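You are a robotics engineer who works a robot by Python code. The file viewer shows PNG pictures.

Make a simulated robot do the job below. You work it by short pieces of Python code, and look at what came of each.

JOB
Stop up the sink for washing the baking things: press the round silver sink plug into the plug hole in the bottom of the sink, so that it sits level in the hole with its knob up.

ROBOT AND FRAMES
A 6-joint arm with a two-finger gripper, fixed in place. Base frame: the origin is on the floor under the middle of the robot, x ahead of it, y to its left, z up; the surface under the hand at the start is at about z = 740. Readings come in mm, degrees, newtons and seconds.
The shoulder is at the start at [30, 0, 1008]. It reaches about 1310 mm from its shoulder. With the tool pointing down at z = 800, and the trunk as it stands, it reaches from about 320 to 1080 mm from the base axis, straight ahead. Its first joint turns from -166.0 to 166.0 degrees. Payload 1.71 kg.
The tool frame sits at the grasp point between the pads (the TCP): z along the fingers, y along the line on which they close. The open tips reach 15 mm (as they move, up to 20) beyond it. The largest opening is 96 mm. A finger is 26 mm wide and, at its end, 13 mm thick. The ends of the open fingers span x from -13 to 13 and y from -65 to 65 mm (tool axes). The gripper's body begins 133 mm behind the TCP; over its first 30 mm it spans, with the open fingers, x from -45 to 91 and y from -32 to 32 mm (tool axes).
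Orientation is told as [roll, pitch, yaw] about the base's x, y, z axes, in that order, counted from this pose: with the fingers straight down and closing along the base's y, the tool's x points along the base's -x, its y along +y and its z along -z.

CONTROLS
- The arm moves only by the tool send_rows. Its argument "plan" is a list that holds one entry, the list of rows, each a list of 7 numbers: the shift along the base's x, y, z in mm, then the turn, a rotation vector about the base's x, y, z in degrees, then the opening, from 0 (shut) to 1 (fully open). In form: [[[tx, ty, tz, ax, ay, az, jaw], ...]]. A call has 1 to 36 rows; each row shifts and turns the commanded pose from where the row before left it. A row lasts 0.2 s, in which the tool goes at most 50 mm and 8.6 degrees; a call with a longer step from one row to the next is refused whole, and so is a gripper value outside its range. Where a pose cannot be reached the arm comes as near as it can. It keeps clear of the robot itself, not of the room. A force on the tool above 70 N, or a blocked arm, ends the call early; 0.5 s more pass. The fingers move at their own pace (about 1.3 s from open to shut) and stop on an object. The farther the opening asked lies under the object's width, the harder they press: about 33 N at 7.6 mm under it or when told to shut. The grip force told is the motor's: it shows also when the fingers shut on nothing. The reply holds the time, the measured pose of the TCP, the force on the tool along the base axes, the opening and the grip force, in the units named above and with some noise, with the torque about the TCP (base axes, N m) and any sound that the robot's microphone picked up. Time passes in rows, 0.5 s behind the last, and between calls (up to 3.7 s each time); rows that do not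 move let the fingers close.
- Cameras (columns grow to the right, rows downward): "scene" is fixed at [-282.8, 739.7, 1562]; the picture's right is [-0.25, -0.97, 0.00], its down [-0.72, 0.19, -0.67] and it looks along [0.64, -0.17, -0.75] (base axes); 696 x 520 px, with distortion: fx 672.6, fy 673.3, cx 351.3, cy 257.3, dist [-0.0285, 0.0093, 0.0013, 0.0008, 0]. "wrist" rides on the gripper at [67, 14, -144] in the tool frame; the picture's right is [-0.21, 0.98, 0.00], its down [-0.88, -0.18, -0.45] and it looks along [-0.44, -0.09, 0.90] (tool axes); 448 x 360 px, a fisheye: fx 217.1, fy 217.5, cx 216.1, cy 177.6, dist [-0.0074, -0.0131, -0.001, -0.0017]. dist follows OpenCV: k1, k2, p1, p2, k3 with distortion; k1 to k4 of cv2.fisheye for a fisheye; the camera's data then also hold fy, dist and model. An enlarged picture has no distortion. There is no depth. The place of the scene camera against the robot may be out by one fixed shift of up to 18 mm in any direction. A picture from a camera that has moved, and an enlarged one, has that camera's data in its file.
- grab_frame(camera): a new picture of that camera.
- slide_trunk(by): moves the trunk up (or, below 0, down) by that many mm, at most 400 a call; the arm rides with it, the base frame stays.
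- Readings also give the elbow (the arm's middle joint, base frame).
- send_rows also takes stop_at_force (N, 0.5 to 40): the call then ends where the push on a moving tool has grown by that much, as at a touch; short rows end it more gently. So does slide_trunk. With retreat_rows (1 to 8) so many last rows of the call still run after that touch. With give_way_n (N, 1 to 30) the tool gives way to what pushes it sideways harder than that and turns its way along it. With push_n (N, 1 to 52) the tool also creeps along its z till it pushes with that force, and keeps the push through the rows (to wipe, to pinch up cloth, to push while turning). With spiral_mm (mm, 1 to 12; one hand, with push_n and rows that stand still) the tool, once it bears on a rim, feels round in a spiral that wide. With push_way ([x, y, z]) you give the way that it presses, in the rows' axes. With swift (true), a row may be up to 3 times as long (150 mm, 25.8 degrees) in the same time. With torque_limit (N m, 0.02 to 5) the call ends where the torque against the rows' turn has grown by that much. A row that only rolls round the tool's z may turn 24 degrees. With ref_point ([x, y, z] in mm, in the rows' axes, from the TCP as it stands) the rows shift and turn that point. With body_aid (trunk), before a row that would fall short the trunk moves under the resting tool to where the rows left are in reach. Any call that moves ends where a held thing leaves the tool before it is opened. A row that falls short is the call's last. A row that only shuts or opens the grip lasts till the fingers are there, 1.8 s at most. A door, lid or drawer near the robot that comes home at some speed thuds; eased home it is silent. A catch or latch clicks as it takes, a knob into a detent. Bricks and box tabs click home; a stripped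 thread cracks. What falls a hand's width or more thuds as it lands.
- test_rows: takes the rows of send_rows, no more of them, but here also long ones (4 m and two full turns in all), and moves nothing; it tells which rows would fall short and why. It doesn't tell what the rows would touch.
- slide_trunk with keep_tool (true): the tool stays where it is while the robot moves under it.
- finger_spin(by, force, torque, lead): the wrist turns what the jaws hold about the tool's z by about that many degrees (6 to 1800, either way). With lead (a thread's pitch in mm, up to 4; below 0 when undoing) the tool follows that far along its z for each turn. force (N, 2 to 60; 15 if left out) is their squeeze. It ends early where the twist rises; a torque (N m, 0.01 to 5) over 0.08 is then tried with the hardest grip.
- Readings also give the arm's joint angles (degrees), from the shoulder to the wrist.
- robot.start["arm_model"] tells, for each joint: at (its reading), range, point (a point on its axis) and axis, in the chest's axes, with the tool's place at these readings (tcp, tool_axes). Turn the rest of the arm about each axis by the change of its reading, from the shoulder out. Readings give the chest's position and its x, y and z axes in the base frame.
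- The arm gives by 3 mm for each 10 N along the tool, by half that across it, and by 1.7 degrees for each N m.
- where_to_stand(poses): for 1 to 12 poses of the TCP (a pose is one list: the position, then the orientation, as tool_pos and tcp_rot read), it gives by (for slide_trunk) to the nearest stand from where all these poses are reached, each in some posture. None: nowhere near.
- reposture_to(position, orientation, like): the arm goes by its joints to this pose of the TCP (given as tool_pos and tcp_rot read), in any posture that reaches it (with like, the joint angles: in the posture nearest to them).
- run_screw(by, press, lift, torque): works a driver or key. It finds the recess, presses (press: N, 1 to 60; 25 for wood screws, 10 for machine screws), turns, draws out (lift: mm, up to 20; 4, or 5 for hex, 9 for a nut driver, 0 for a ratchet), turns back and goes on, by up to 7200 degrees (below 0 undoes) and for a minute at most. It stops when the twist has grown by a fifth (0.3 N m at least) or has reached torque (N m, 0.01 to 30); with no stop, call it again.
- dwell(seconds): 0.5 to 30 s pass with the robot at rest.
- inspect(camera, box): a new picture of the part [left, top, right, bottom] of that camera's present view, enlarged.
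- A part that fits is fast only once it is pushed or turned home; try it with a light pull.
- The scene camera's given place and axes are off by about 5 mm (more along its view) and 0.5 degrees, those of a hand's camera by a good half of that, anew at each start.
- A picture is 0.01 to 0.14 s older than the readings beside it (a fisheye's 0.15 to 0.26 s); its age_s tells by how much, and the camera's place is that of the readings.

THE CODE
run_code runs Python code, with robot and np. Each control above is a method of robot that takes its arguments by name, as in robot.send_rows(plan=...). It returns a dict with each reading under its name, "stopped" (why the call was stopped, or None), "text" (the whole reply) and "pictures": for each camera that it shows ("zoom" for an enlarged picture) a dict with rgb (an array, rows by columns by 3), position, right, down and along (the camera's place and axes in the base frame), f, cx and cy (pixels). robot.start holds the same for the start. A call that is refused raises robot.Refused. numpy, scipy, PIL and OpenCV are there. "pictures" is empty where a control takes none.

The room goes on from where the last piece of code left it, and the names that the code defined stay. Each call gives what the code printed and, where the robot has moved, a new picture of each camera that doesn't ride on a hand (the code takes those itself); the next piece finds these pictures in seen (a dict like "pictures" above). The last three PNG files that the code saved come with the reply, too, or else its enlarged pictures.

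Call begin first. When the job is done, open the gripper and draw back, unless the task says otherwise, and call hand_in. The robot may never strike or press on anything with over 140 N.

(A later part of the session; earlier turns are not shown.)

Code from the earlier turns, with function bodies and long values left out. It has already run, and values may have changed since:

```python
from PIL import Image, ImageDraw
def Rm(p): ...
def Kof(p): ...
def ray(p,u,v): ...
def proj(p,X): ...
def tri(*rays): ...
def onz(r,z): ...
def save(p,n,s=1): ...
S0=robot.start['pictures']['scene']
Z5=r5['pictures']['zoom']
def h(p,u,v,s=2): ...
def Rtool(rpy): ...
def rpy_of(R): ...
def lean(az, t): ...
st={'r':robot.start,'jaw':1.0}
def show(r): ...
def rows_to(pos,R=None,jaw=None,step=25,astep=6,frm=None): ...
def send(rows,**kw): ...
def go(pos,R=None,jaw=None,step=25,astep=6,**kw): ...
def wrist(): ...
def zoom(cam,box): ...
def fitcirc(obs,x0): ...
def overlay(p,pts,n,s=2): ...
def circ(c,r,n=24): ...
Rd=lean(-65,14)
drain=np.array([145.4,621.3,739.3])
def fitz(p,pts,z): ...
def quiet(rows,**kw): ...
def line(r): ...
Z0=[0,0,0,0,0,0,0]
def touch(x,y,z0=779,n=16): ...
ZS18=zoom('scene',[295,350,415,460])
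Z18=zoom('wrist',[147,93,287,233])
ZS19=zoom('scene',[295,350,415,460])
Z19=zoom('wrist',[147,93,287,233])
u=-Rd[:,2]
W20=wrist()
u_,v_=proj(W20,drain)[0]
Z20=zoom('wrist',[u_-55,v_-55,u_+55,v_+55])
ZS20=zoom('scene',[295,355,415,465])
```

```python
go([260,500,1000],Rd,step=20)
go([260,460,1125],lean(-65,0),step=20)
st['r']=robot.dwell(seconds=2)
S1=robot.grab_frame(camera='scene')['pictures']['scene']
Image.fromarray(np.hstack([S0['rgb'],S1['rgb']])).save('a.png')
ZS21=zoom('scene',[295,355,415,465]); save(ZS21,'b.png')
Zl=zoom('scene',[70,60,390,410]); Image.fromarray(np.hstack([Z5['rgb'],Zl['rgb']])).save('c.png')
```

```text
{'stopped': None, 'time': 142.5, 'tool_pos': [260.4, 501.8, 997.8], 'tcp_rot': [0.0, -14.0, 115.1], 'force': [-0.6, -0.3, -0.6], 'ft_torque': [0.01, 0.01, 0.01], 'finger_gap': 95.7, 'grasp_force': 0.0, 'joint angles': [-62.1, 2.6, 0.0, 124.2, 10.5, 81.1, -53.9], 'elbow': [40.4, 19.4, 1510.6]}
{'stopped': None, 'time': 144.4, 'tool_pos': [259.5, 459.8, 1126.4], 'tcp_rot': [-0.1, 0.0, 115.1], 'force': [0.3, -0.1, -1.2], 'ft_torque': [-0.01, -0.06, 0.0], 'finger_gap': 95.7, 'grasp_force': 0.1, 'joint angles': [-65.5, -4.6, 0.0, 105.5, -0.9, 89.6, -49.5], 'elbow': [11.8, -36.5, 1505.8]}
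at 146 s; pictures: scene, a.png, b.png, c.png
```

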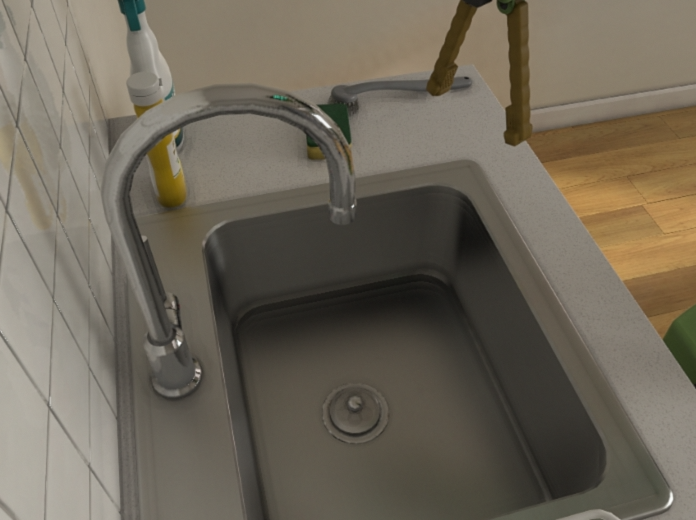

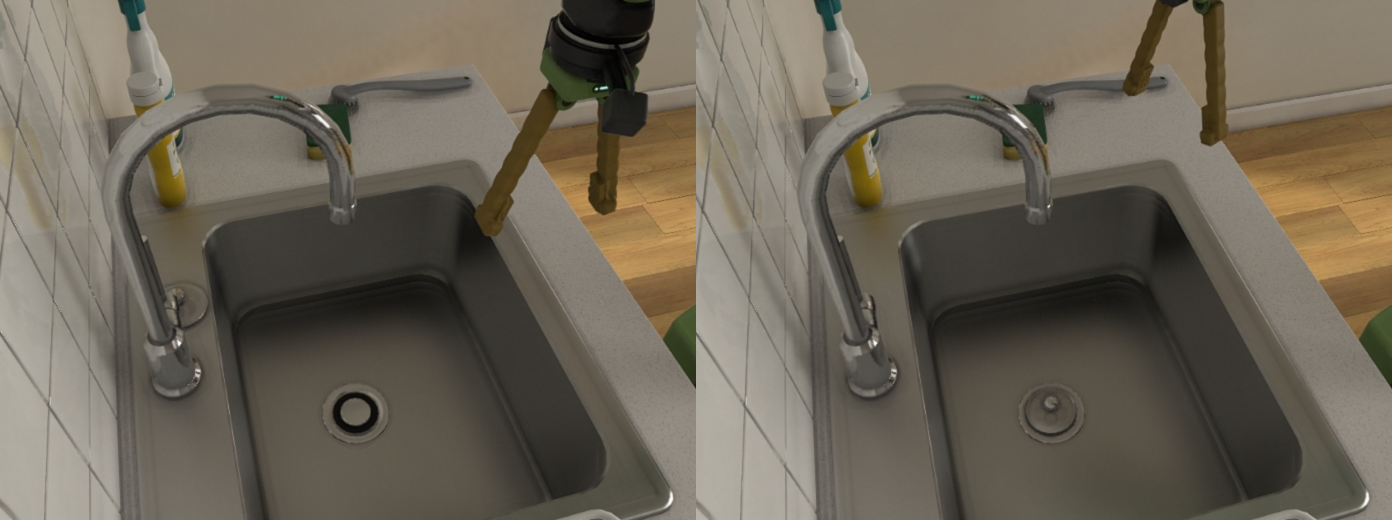

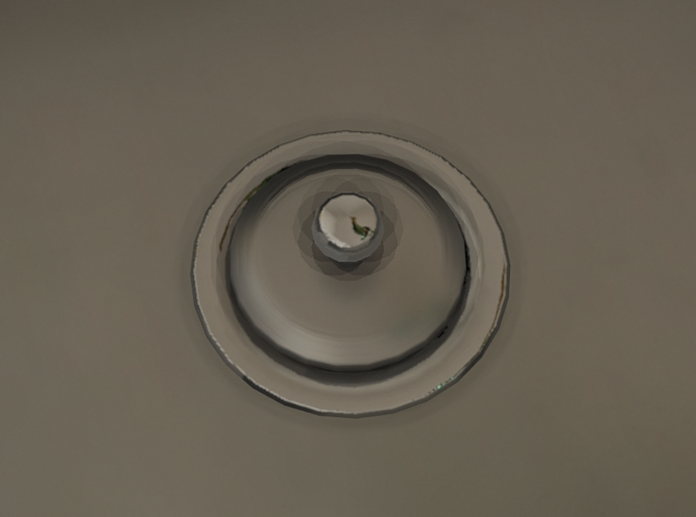

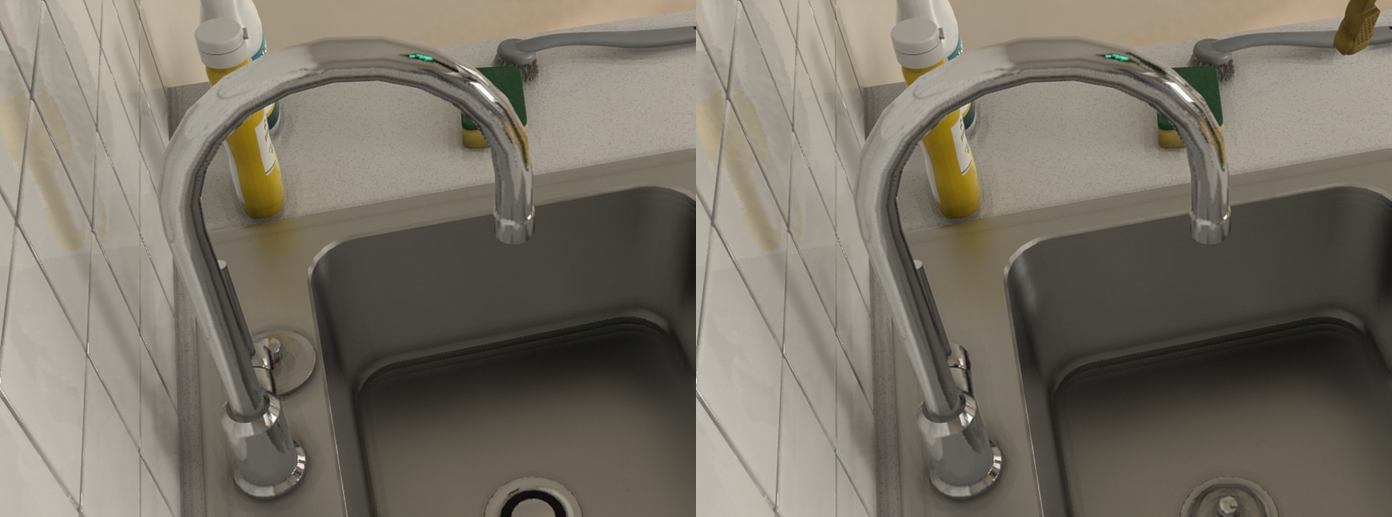

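Request:
hand_in()

```text
Handed in.
```

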